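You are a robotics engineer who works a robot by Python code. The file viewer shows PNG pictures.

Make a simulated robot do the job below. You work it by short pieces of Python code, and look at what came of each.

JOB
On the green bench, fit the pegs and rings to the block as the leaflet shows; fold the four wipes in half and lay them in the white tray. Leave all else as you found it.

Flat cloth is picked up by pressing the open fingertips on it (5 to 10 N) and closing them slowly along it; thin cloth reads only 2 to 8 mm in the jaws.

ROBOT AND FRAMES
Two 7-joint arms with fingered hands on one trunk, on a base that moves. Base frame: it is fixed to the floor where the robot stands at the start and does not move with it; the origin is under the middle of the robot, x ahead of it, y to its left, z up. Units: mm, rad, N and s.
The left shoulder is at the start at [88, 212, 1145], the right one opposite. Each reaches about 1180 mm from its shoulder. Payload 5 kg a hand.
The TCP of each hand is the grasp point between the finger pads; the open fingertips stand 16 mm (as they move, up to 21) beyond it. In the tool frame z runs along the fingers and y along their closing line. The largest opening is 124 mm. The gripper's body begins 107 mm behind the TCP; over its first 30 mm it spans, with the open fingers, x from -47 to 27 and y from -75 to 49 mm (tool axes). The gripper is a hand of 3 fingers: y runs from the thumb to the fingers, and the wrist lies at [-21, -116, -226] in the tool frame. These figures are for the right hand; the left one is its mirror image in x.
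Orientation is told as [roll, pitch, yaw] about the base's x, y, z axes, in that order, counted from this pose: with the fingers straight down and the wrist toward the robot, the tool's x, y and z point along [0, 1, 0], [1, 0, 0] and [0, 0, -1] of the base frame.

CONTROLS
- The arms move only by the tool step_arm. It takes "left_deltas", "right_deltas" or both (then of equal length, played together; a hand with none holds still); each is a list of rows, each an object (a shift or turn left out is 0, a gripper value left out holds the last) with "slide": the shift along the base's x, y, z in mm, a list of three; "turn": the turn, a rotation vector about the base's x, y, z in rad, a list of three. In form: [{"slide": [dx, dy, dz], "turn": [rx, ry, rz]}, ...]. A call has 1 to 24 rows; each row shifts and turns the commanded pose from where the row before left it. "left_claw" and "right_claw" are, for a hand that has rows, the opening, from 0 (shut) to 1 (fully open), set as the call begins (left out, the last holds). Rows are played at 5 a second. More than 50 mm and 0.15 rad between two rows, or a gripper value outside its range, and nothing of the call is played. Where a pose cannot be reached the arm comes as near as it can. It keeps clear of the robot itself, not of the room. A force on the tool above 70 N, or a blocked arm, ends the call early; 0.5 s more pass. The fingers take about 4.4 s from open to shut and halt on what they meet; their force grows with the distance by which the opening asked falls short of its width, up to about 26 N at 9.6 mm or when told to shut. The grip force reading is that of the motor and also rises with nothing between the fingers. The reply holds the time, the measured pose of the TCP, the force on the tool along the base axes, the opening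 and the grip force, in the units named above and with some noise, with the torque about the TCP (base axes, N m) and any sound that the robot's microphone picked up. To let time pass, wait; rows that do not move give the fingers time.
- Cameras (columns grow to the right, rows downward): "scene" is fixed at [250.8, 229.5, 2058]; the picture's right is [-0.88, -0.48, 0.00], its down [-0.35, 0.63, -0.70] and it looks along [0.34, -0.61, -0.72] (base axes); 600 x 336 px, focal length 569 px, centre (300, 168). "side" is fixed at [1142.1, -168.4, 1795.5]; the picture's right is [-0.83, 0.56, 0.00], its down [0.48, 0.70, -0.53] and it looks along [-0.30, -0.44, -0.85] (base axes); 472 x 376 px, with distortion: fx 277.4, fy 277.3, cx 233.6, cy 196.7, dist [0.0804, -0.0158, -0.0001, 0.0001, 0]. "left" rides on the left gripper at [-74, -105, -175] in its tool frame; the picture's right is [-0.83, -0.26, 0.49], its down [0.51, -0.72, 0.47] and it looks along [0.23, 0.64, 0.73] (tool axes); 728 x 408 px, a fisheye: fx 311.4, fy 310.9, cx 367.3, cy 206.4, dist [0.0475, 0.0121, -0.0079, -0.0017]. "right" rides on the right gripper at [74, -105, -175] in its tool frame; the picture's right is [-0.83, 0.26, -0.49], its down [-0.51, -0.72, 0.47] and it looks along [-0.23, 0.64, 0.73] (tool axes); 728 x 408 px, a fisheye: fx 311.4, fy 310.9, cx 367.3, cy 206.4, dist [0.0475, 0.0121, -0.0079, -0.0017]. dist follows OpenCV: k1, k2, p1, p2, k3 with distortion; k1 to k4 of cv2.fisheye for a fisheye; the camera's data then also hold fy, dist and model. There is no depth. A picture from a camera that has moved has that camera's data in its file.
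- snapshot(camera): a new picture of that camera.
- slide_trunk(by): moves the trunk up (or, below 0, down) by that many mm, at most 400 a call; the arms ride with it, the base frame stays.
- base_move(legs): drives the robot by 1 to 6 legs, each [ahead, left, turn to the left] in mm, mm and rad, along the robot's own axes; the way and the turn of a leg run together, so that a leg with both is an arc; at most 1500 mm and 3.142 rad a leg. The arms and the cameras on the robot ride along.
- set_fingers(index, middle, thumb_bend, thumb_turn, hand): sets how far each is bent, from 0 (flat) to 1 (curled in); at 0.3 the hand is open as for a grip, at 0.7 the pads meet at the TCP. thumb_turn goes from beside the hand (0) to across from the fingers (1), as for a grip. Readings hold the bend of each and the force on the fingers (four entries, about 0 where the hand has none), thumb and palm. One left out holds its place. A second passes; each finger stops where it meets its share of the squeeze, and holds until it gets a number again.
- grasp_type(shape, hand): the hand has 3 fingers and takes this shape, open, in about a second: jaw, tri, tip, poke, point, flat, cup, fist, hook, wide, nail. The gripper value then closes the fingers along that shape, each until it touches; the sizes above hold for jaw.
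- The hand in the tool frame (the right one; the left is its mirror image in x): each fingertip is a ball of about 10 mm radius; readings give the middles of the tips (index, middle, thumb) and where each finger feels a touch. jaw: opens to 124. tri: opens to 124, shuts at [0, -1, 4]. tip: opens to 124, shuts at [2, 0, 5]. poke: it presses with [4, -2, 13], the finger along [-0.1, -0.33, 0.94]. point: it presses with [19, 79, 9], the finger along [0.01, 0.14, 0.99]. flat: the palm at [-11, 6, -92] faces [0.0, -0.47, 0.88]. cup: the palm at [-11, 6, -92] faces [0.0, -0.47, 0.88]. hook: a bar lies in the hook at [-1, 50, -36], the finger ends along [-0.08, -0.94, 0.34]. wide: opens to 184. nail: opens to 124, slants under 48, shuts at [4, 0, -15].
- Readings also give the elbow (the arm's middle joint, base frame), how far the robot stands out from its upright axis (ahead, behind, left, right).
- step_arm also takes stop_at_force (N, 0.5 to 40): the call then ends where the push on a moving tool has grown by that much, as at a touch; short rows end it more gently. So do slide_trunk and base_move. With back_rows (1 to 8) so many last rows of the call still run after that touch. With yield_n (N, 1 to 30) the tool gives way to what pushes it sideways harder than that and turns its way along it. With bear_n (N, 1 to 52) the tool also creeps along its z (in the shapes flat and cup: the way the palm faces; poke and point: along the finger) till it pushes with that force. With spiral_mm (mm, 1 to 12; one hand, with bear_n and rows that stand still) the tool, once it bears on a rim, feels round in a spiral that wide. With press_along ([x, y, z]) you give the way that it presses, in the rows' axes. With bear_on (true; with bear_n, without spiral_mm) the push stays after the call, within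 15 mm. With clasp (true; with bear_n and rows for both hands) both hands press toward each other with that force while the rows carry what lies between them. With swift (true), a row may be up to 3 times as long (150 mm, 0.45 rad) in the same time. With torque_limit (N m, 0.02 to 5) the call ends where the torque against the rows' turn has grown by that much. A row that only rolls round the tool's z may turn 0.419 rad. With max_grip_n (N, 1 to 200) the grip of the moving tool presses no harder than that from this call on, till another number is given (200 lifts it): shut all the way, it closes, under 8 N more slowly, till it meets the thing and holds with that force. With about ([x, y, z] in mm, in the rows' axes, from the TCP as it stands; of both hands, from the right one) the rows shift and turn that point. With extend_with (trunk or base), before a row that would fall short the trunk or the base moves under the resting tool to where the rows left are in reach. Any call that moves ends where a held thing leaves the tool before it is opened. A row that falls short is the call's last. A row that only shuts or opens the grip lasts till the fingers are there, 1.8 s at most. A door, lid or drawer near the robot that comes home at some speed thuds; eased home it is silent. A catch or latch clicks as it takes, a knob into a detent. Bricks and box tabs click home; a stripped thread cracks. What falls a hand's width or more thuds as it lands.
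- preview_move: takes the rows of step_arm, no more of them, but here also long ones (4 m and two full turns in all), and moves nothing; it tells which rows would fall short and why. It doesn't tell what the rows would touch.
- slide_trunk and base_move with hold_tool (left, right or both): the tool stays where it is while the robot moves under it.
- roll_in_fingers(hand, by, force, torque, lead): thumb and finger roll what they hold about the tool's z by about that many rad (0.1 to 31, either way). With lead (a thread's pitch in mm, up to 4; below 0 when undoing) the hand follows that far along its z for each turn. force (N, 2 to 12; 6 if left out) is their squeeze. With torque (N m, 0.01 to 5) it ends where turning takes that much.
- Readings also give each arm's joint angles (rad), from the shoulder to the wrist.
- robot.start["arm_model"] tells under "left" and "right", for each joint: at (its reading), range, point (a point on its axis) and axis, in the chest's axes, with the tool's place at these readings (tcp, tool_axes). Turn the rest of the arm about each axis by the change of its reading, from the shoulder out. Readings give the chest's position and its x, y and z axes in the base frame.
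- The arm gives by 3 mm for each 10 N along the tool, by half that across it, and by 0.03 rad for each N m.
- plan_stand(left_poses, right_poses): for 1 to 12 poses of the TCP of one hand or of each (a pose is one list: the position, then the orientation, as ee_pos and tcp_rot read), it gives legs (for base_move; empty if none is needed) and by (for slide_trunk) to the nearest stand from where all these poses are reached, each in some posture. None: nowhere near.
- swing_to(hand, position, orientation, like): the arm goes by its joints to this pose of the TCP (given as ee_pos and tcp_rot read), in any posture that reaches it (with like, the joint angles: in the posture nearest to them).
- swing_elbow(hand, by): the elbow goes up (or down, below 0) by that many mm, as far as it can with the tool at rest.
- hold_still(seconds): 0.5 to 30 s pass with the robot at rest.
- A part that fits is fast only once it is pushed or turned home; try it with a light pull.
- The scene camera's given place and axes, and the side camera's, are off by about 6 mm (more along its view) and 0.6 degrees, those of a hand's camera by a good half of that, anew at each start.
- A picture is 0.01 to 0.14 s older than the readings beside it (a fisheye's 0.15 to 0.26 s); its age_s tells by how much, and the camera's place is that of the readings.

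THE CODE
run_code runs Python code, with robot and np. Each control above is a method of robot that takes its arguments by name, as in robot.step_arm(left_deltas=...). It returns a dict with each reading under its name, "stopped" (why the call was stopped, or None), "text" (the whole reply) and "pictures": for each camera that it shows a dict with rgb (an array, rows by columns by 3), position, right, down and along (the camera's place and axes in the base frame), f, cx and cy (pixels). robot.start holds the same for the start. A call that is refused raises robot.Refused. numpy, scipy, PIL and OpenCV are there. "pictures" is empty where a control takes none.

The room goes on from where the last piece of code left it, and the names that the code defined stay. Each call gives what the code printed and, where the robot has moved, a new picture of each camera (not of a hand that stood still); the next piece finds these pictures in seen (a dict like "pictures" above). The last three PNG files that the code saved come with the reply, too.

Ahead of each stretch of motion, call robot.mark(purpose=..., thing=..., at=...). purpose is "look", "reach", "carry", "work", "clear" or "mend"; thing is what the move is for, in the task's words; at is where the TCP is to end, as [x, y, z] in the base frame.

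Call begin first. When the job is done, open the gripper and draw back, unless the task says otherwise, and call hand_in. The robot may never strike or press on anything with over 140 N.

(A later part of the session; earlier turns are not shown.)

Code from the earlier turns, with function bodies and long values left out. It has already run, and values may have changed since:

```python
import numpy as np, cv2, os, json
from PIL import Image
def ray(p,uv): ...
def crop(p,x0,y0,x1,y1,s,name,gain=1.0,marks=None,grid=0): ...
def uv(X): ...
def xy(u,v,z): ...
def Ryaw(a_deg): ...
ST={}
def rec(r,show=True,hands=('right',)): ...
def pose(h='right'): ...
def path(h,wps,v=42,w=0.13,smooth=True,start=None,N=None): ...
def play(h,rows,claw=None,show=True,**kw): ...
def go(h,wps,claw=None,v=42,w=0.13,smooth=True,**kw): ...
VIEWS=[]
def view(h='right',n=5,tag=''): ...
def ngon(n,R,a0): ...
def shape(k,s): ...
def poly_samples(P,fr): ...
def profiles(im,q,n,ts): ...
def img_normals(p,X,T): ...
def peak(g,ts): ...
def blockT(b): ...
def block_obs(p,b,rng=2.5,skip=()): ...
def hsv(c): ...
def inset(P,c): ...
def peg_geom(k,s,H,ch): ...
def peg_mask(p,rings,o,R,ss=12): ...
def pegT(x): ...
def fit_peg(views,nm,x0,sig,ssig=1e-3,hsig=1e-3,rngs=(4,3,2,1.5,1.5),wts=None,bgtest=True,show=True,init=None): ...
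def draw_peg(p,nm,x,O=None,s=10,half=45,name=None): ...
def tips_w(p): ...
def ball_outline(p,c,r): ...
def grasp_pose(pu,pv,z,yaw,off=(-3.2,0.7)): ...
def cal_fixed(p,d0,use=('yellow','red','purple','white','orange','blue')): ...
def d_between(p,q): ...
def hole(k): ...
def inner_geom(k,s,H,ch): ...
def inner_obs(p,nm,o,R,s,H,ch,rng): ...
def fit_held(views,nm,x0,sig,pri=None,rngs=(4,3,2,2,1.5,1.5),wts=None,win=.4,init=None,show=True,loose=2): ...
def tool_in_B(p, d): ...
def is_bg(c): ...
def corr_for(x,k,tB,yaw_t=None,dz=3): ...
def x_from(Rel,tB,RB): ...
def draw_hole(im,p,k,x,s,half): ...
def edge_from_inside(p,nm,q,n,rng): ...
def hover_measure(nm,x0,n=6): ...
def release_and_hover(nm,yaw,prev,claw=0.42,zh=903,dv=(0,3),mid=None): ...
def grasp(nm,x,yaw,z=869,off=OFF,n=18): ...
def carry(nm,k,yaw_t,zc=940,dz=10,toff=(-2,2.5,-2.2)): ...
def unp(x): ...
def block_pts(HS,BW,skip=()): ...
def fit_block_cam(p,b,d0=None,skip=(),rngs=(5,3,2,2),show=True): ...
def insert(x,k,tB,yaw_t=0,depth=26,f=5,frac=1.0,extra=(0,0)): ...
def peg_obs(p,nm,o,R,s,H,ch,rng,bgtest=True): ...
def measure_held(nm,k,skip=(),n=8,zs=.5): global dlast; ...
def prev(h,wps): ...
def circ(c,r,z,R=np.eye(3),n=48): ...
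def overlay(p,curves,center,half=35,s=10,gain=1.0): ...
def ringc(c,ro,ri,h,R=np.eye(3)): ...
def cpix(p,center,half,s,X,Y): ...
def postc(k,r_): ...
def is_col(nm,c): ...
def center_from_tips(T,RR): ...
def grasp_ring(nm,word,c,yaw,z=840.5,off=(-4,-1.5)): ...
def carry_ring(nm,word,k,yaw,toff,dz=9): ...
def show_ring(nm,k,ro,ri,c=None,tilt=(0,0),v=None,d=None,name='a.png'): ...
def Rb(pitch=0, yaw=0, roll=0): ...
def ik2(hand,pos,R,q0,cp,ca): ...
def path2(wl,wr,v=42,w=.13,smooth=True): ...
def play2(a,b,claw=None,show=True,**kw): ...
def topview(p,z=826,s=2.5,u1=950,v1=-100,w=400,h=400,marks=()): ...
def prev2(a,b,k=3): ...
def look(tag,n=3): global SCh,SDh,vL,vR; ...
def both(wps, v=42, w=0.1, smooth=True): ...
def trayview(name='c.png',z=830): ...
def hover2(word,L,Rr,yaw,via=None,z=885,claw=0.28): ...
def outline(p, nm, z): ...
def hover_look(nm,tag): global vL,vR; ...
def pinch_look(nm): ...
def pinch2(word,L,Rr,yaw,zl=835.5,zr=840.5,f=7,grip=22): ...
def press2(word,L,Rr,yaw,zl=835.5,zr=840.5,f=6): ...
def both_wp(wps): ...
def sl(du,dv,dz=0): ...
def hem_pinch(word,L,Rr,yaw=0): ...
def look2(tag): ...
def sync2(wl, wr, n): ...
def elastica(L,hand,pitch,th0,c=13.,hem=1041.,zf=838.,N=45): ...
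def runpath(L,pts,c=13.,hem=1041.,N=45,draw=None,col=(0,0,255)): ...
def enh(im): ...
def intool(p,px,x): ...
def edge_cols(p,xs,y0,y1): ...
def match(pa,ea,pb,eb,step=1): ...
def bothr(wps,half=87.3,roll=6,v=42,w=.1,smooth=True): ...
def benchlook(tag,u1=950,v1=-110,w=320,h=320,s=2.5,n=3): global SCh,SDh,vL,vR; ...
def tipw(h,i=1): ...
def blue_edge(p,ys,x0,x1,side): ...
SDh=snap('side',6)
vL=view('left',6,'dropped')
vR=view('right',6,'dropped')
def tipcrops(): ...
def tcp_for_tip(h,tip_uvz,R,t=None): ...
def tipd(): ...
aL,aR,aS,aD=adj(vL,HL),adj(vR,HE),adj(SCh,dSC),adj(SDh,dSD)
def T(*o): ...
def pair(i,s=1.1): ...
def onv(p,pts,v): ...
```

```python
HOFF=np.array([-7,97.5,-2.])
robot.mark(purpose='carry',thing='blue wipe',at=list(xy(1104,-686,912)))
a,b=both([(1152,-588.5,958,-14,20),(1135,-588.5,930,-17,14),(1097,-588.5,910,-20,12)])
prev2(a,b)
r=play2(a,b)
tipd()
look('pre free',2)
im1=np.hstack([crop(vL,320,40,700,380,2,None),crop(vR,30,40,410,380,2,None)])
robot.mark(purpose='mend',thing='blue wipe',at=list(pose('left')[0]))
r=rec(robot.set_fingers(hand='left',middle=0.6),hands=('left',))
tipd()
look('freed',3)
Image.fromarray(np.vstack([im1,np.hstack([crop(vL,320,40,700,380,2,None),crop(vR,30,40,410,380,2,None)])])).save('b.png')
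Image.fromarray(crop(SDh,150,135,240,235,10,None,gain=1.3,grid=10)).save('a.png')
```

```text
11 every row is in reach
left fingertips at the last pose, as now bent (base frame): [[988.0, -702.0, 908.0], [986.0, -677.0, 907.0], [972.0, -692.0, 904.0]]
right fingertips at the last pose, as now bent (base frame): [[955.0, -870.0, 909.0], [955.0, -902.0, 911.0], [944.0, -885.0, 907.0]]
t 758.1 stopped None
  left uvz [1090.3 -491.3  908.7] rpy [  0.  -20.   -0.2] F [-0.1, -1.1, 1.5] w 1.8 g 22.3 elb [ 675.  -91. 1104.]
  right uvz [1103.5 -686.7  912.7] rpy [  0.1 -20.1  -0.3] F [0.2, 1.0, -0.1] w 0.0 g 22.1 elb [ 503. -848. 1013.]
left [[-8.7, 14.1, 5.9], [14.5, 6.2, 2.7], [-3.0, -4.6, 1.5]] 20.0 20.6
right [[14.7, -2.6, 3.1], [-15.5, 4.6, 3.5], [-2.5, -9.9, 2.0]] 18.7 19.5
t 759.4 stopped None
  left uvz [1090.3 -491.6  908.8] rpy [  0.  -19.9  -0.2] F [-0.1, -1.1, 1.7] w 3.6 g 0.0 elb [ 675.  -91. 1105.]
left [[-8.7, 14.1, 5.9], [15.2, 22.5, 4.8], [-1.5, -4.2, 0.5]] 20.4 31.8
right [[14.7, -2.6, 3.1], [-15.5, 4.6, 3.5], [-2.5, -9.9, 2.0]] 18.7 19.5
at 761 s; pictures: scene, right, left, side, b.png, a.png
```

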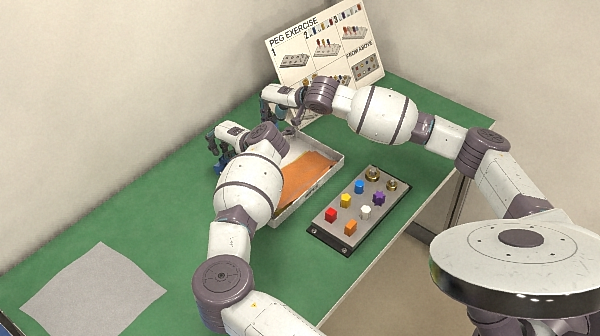

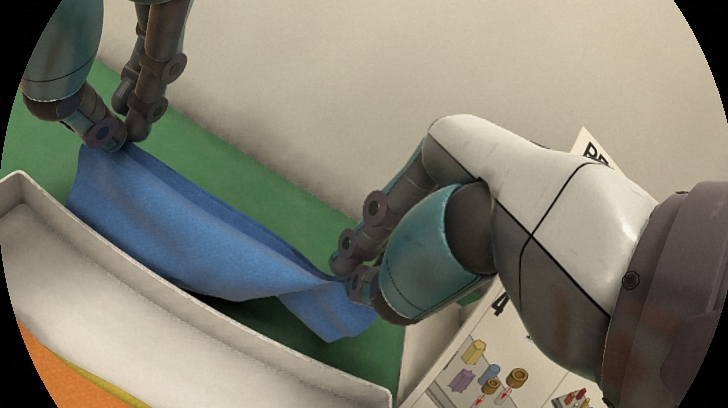

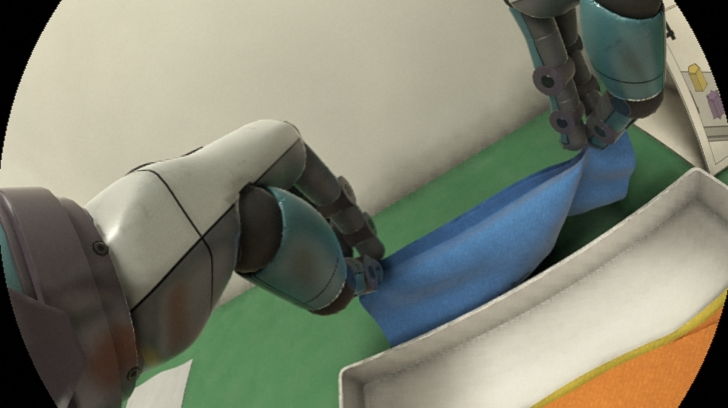

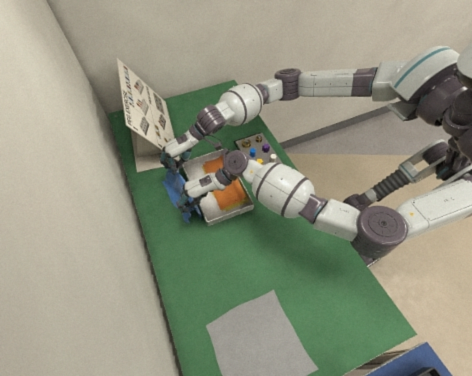

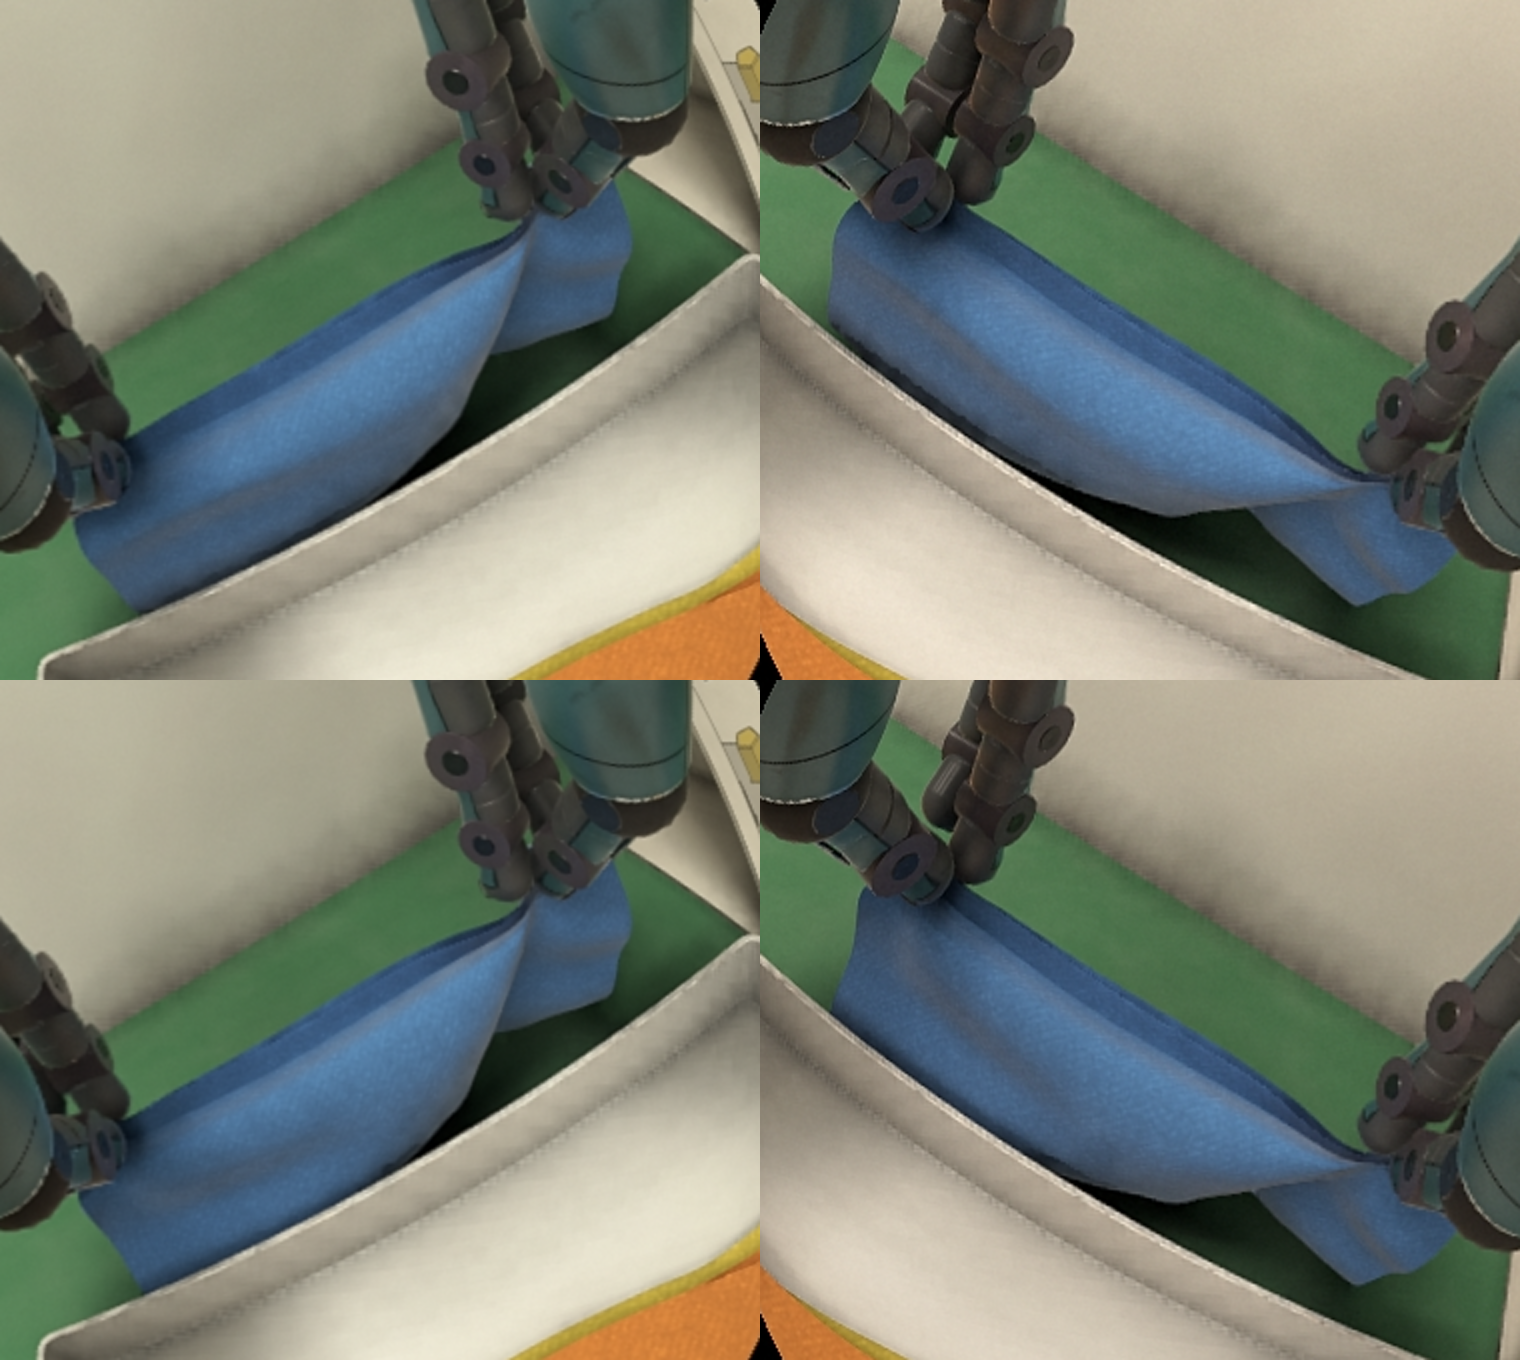

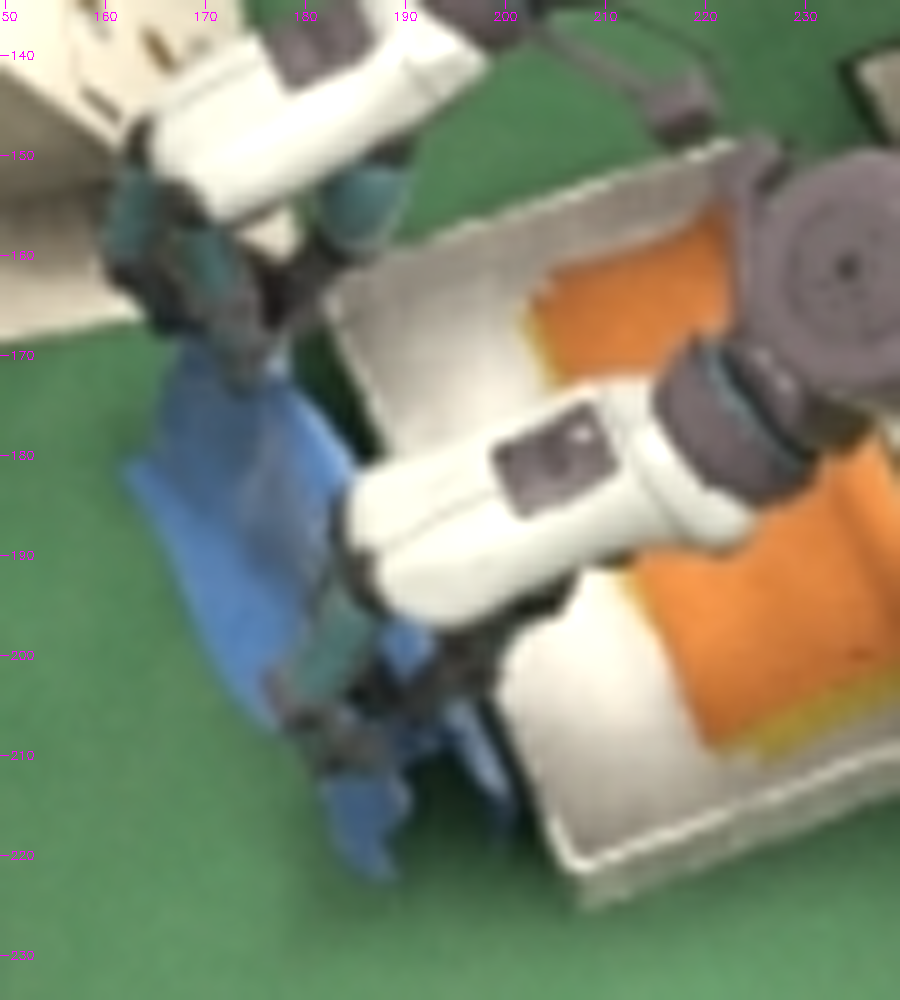

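```python
robot.mark(purpose='carry',thing='blue wipe',at=list(xy(992,-686,882)))
a,b=both([(1058,-588.5,904,-20,14),(1020,-588.5,895,-20,13),(985,-588.5,880,-18,11)])
prev2(a,b)
r=play2(a,b)
tipd()
look2('lay b1')
Image.fromarray(crop(SDh,165,135,255,235,10,None,gain=1.3,grid=10)).save('c.png')
```

```text
12 every row is in reach
left fingertips at the last pose, as now bent (base frame): [[878.0, -680.0, 877.0], [894.0, -657.0, 880.0], [863.0, -669.0, 875.0]]
right fingertips at the last pose, as now bent (base frame): [[845.0, -848.0, 878.0], [846.0, -880.0, 880.0], [834.0, -863.0, 877.0]]
t 764.2 stopped None
  left uvz [ 977.4 -490.4  877.2] rpy [  0.1 -18.2  -0. ] F [-0.2, -1.4, 1.4] w 3.6 g 0.0 elb [ 671.  -46. 1085.]
  right uvz [ 992.7 -686.2  881.6] rpy [ -0.3 -18.3   0.1] F [0.4, 0.9, 0.0] w 0.0 g 21.8 elb [ 420. -907. 1011.]
left [[-8.7, 14.1, 5.9], [16.4, 25.6, 5.6], [-0.7, -3.0, 0.6]] 19.6 33.7
right [[14.7, -2.6, 3.1], [-15.5, 4.6, 3.5], [-2.5, -9.9, 2.0]] 18.7 19.5
at 764 s; pictures: scene, right, left, side, b.png, a.png, c.png
```

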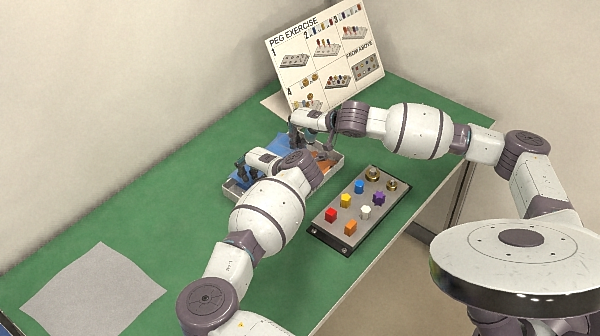

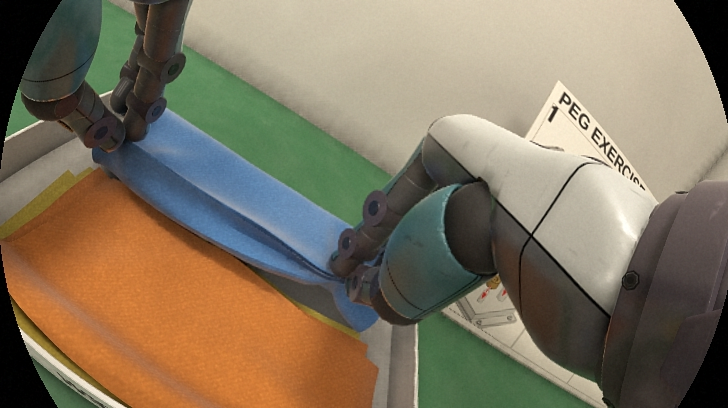

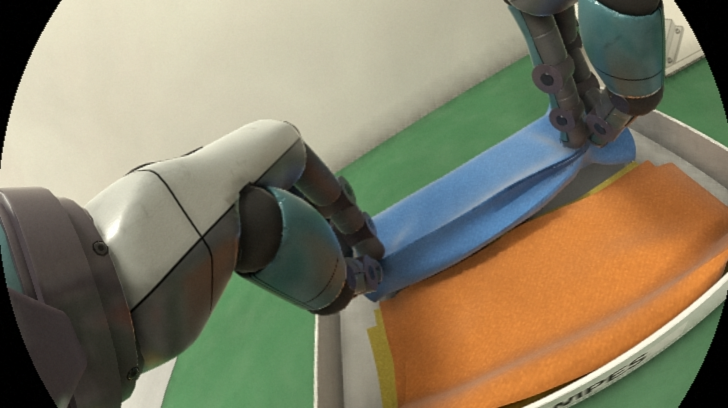

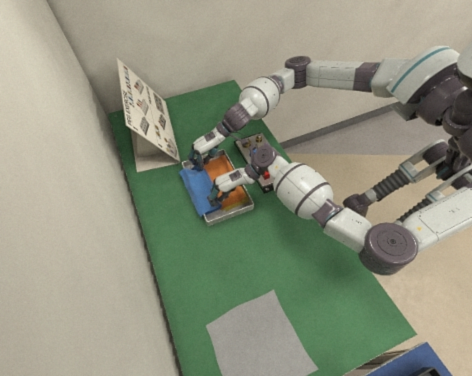

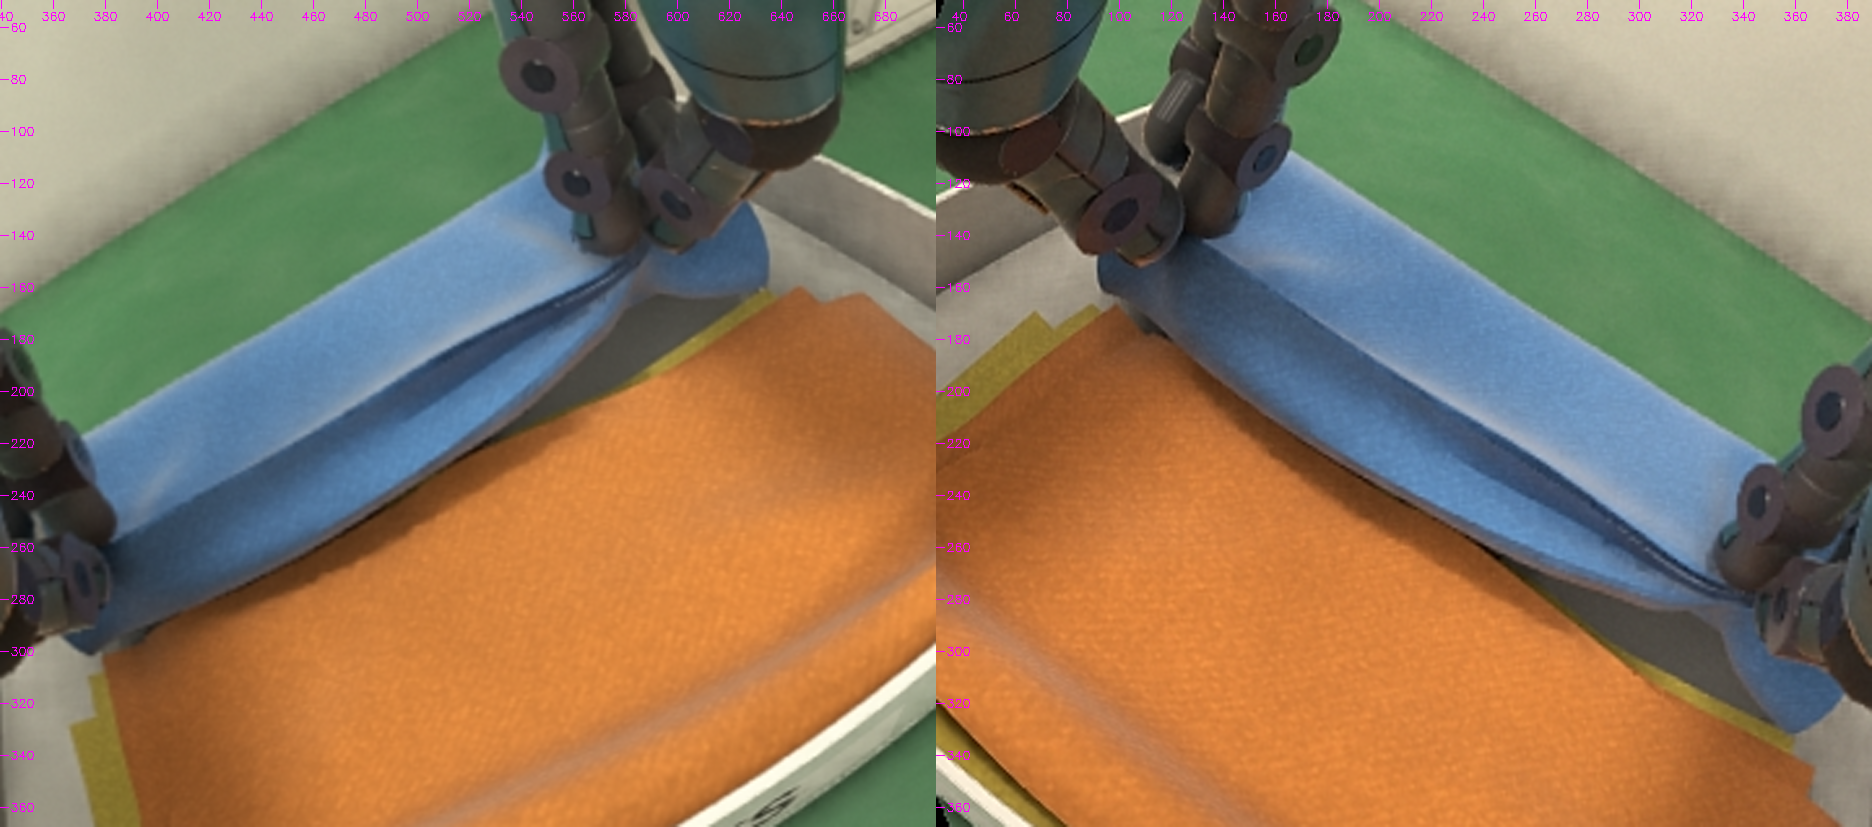

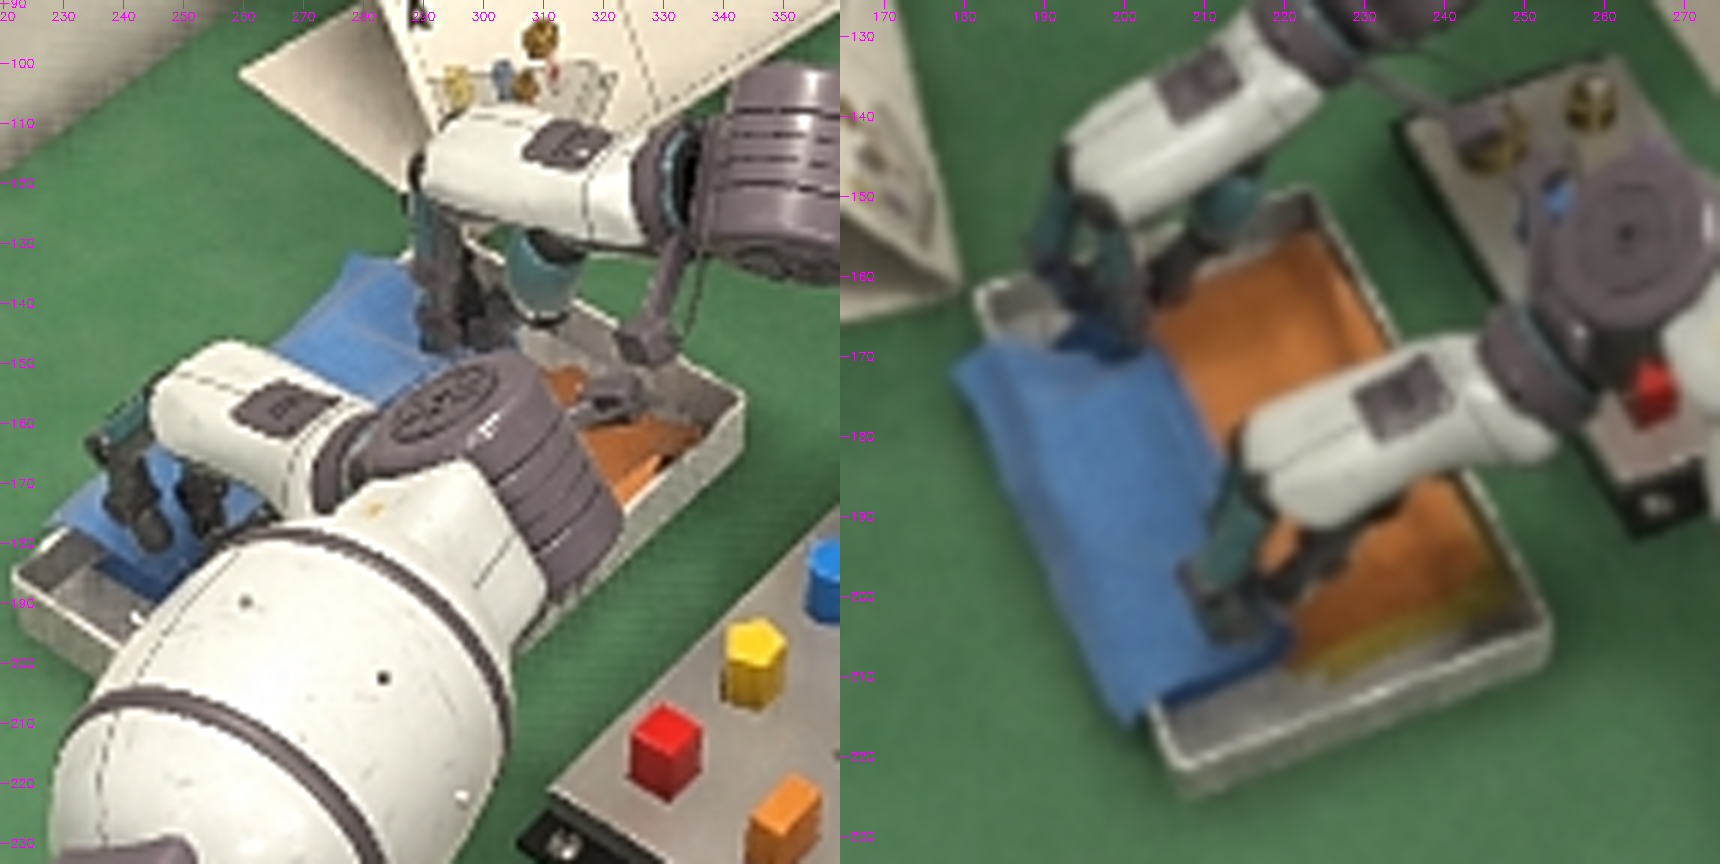

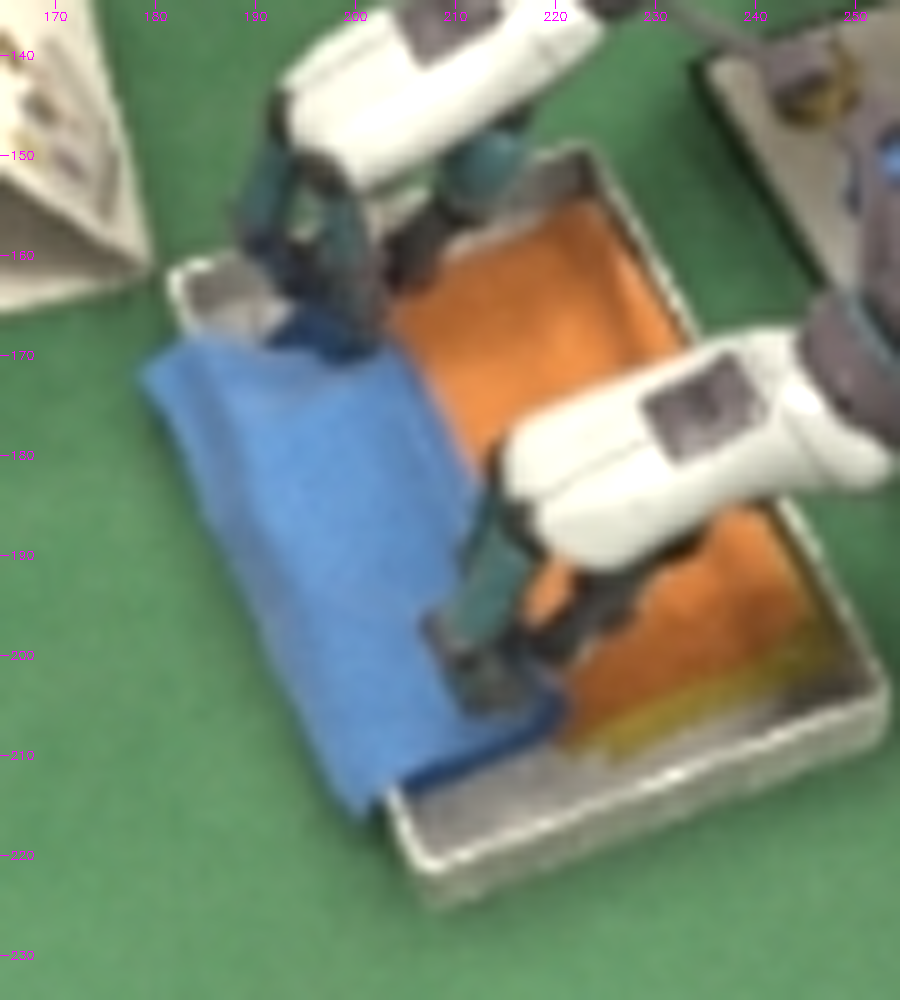

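```python
robot.mark(purpose='carry',thing='blue wipe',at=list(xy(950,-686,865)))
a,b=both([(965,-588.5,870,-16,8),(943,-588.5,863,-14,7)])
r=play2(a,b)
tipd()
look2('lay b2')
Image.fromarray(crop(SDh,165,135,255,235,10,None,gain=1.3,grid=10)).save('c.png')
```

```text
t 766.5 stopped None
  left uvz [ 935.8 -491.4  861.8] rpy [ -0.2 -14.3   0.1] F [0.1, -0.7, 1.6] w 3.6 g 0.1 elb [ 670.  -38. 1076.]
  right uvz [ 950.3 -685.8  865.1] rpy [  0.3 -14.1  -0.2] F [0.4, 0.5, -0.3] w 0.0 g 21.7 elb [ 396. -921. 1020.]
left [[-8.7, 14.1, 5.9], [16.4, 25.6, 5.6], [-0.7, -3.0, 0.6]] 19.6 33.7
right [[14.7, -2.6, 3.1], [-15.5, 4.6, 3.5], [-2.5, -9.9, 2.0]] 18.7 19.5
at 767 s; pictures: scene, right, left, side, b.png, a.png, c.png
```

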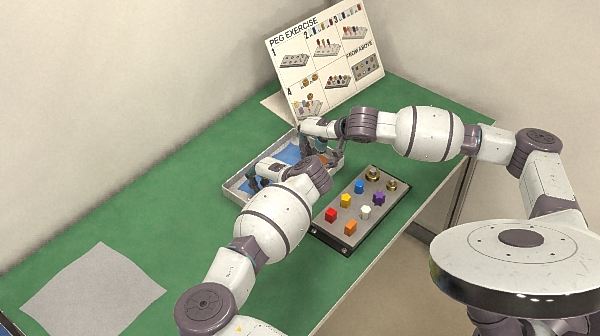

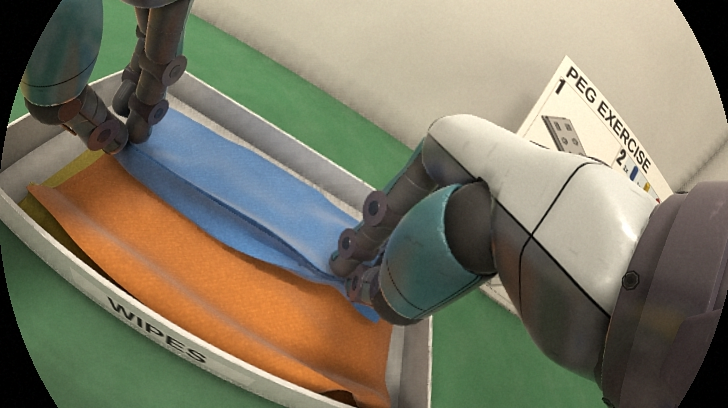

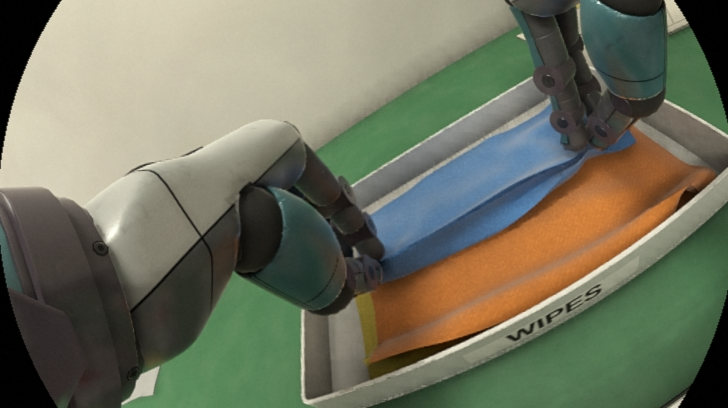

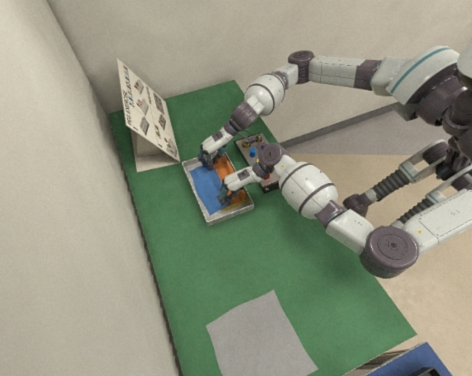

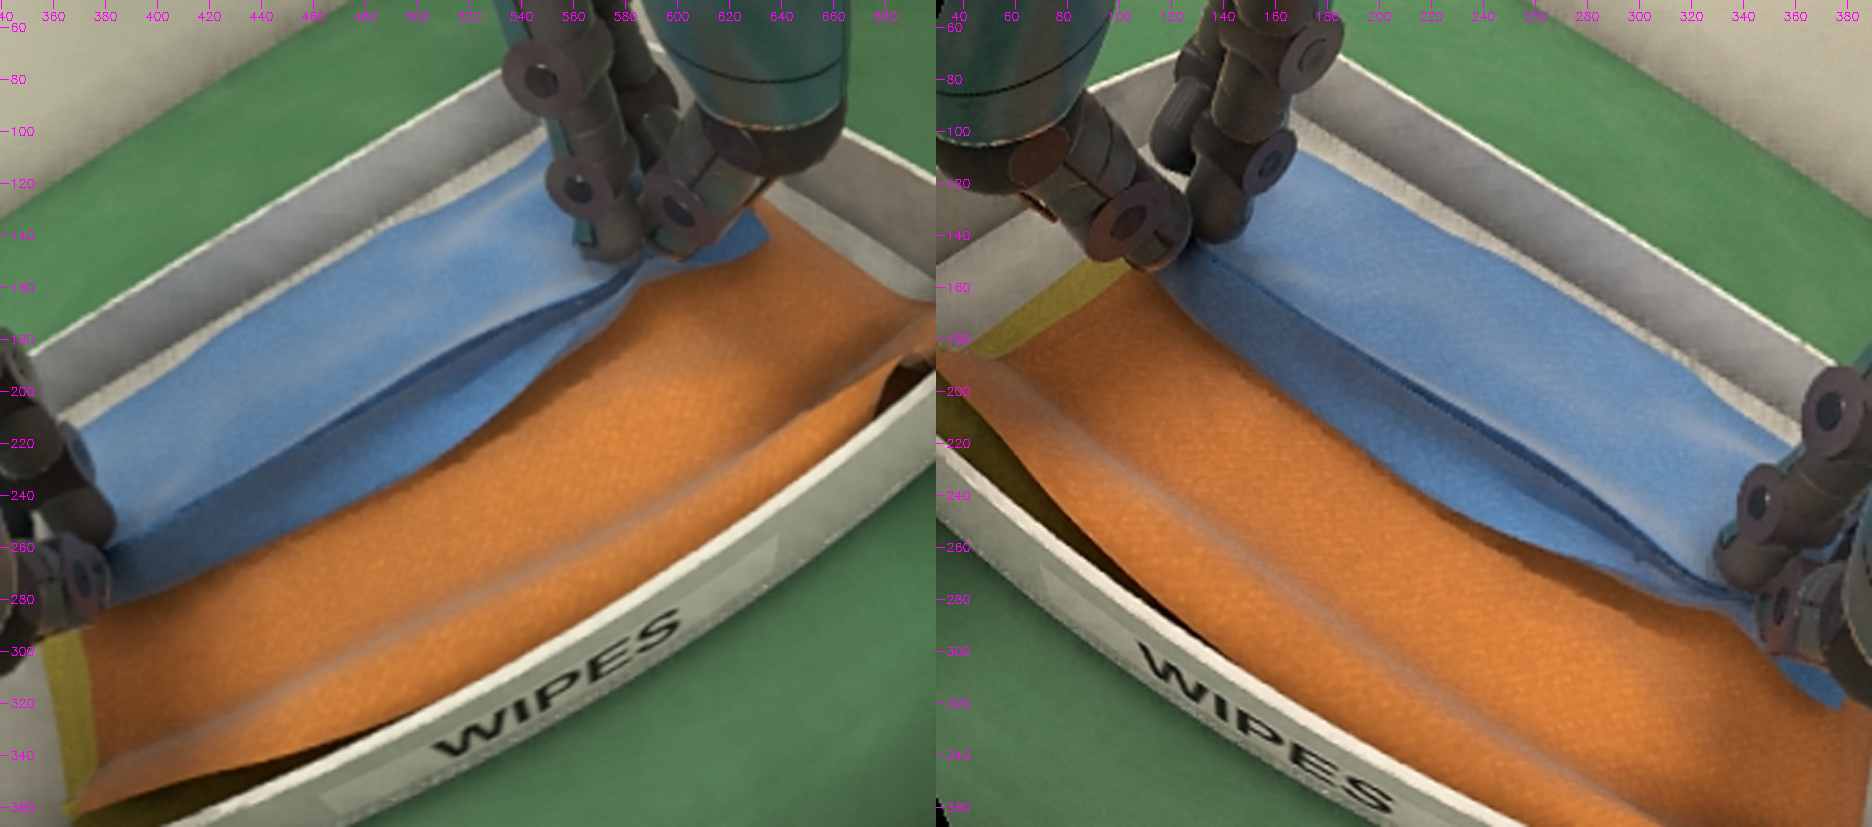

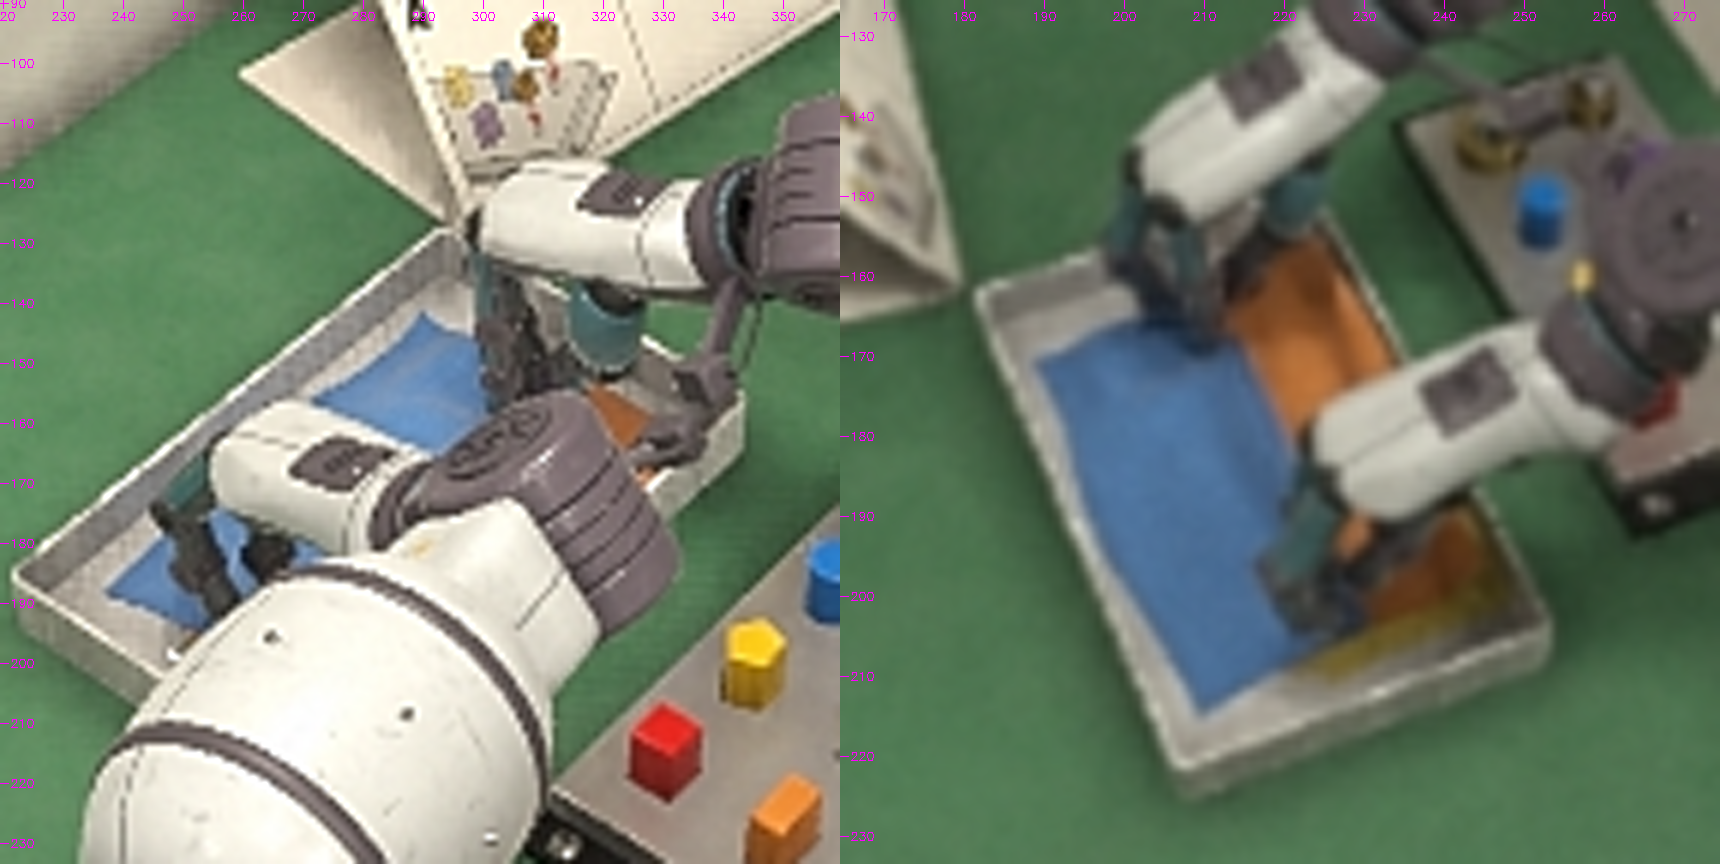

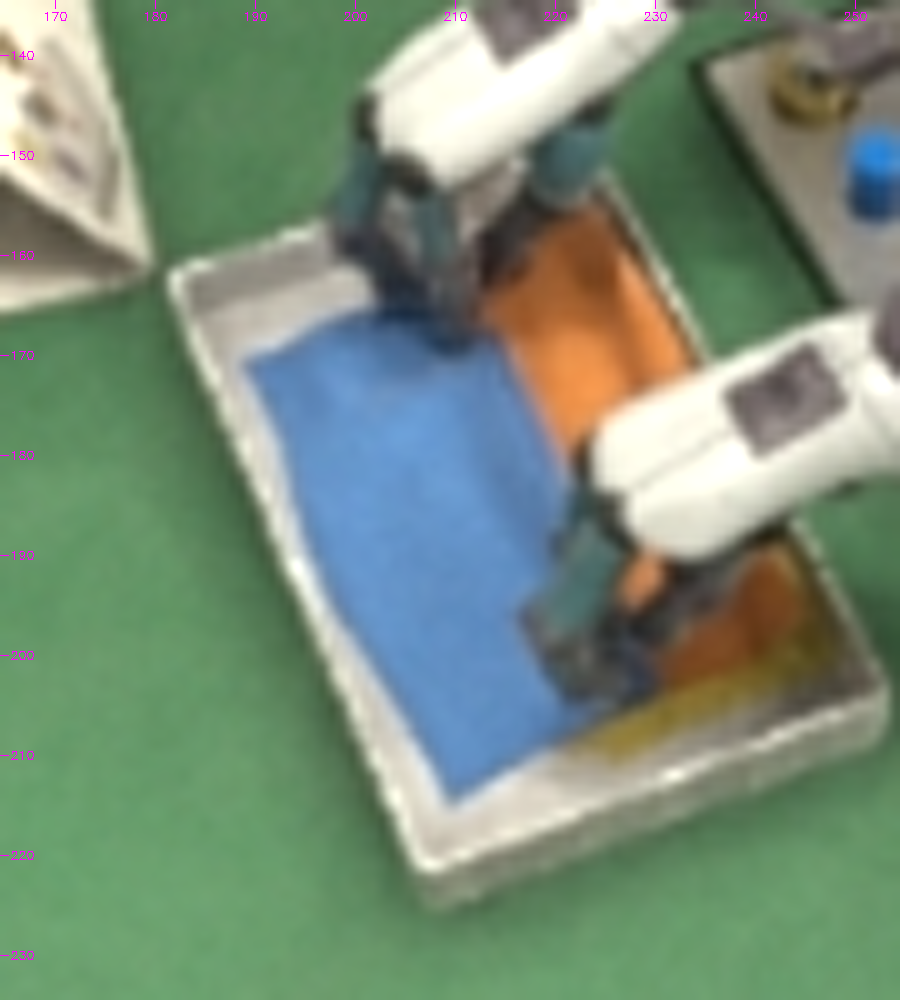

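```python
a,b=both([(938,-588.5,857,-12,4)],smooth=False)
r=play2(a,b,show=False)
robot.mark(purpose='clear',thing='blue wipe',at=list(xy(945,-686,925)))
zz=[0,0,0,0,2,6,10,14,14,10,6]
r=play2([dict(slide=[0,0,z]) for z in zz],[dict(slide=[0,0,z]) for z in zz],claw=0.2)
tipd()
look2('blue released')
```

```text
t 770.8 stopped None
  left uvz [ 930.8 -491.1  916.2] rpy [  0.1 -11.9  -0. ] F [-0.4, -0.5, 1.2] w 24.0 g 0.2 elb [ 673.  -38. 1104.]
  right uvz [ 943.8 -685.6  921.1] rpy [ -0.1 -11.6   0.2] F [0.4, 0.3, -0.2] w 24.6 g 0.0 elb [ 406. -923. 1042.]
left [[-7.6, 23.0, 5.0], [15.7, 21.8, 4.3], [0.4, -23.2, 4.7]] 46.9 47.5
right [[7.3, 22.8, 4.9], [-15.7, 23.1, 3.0], [-0.3, -23.9, 2.8]] 47.4 49.5
at 771 s; pictures: scene, right, left, side, b.png, a.png, c.png
```

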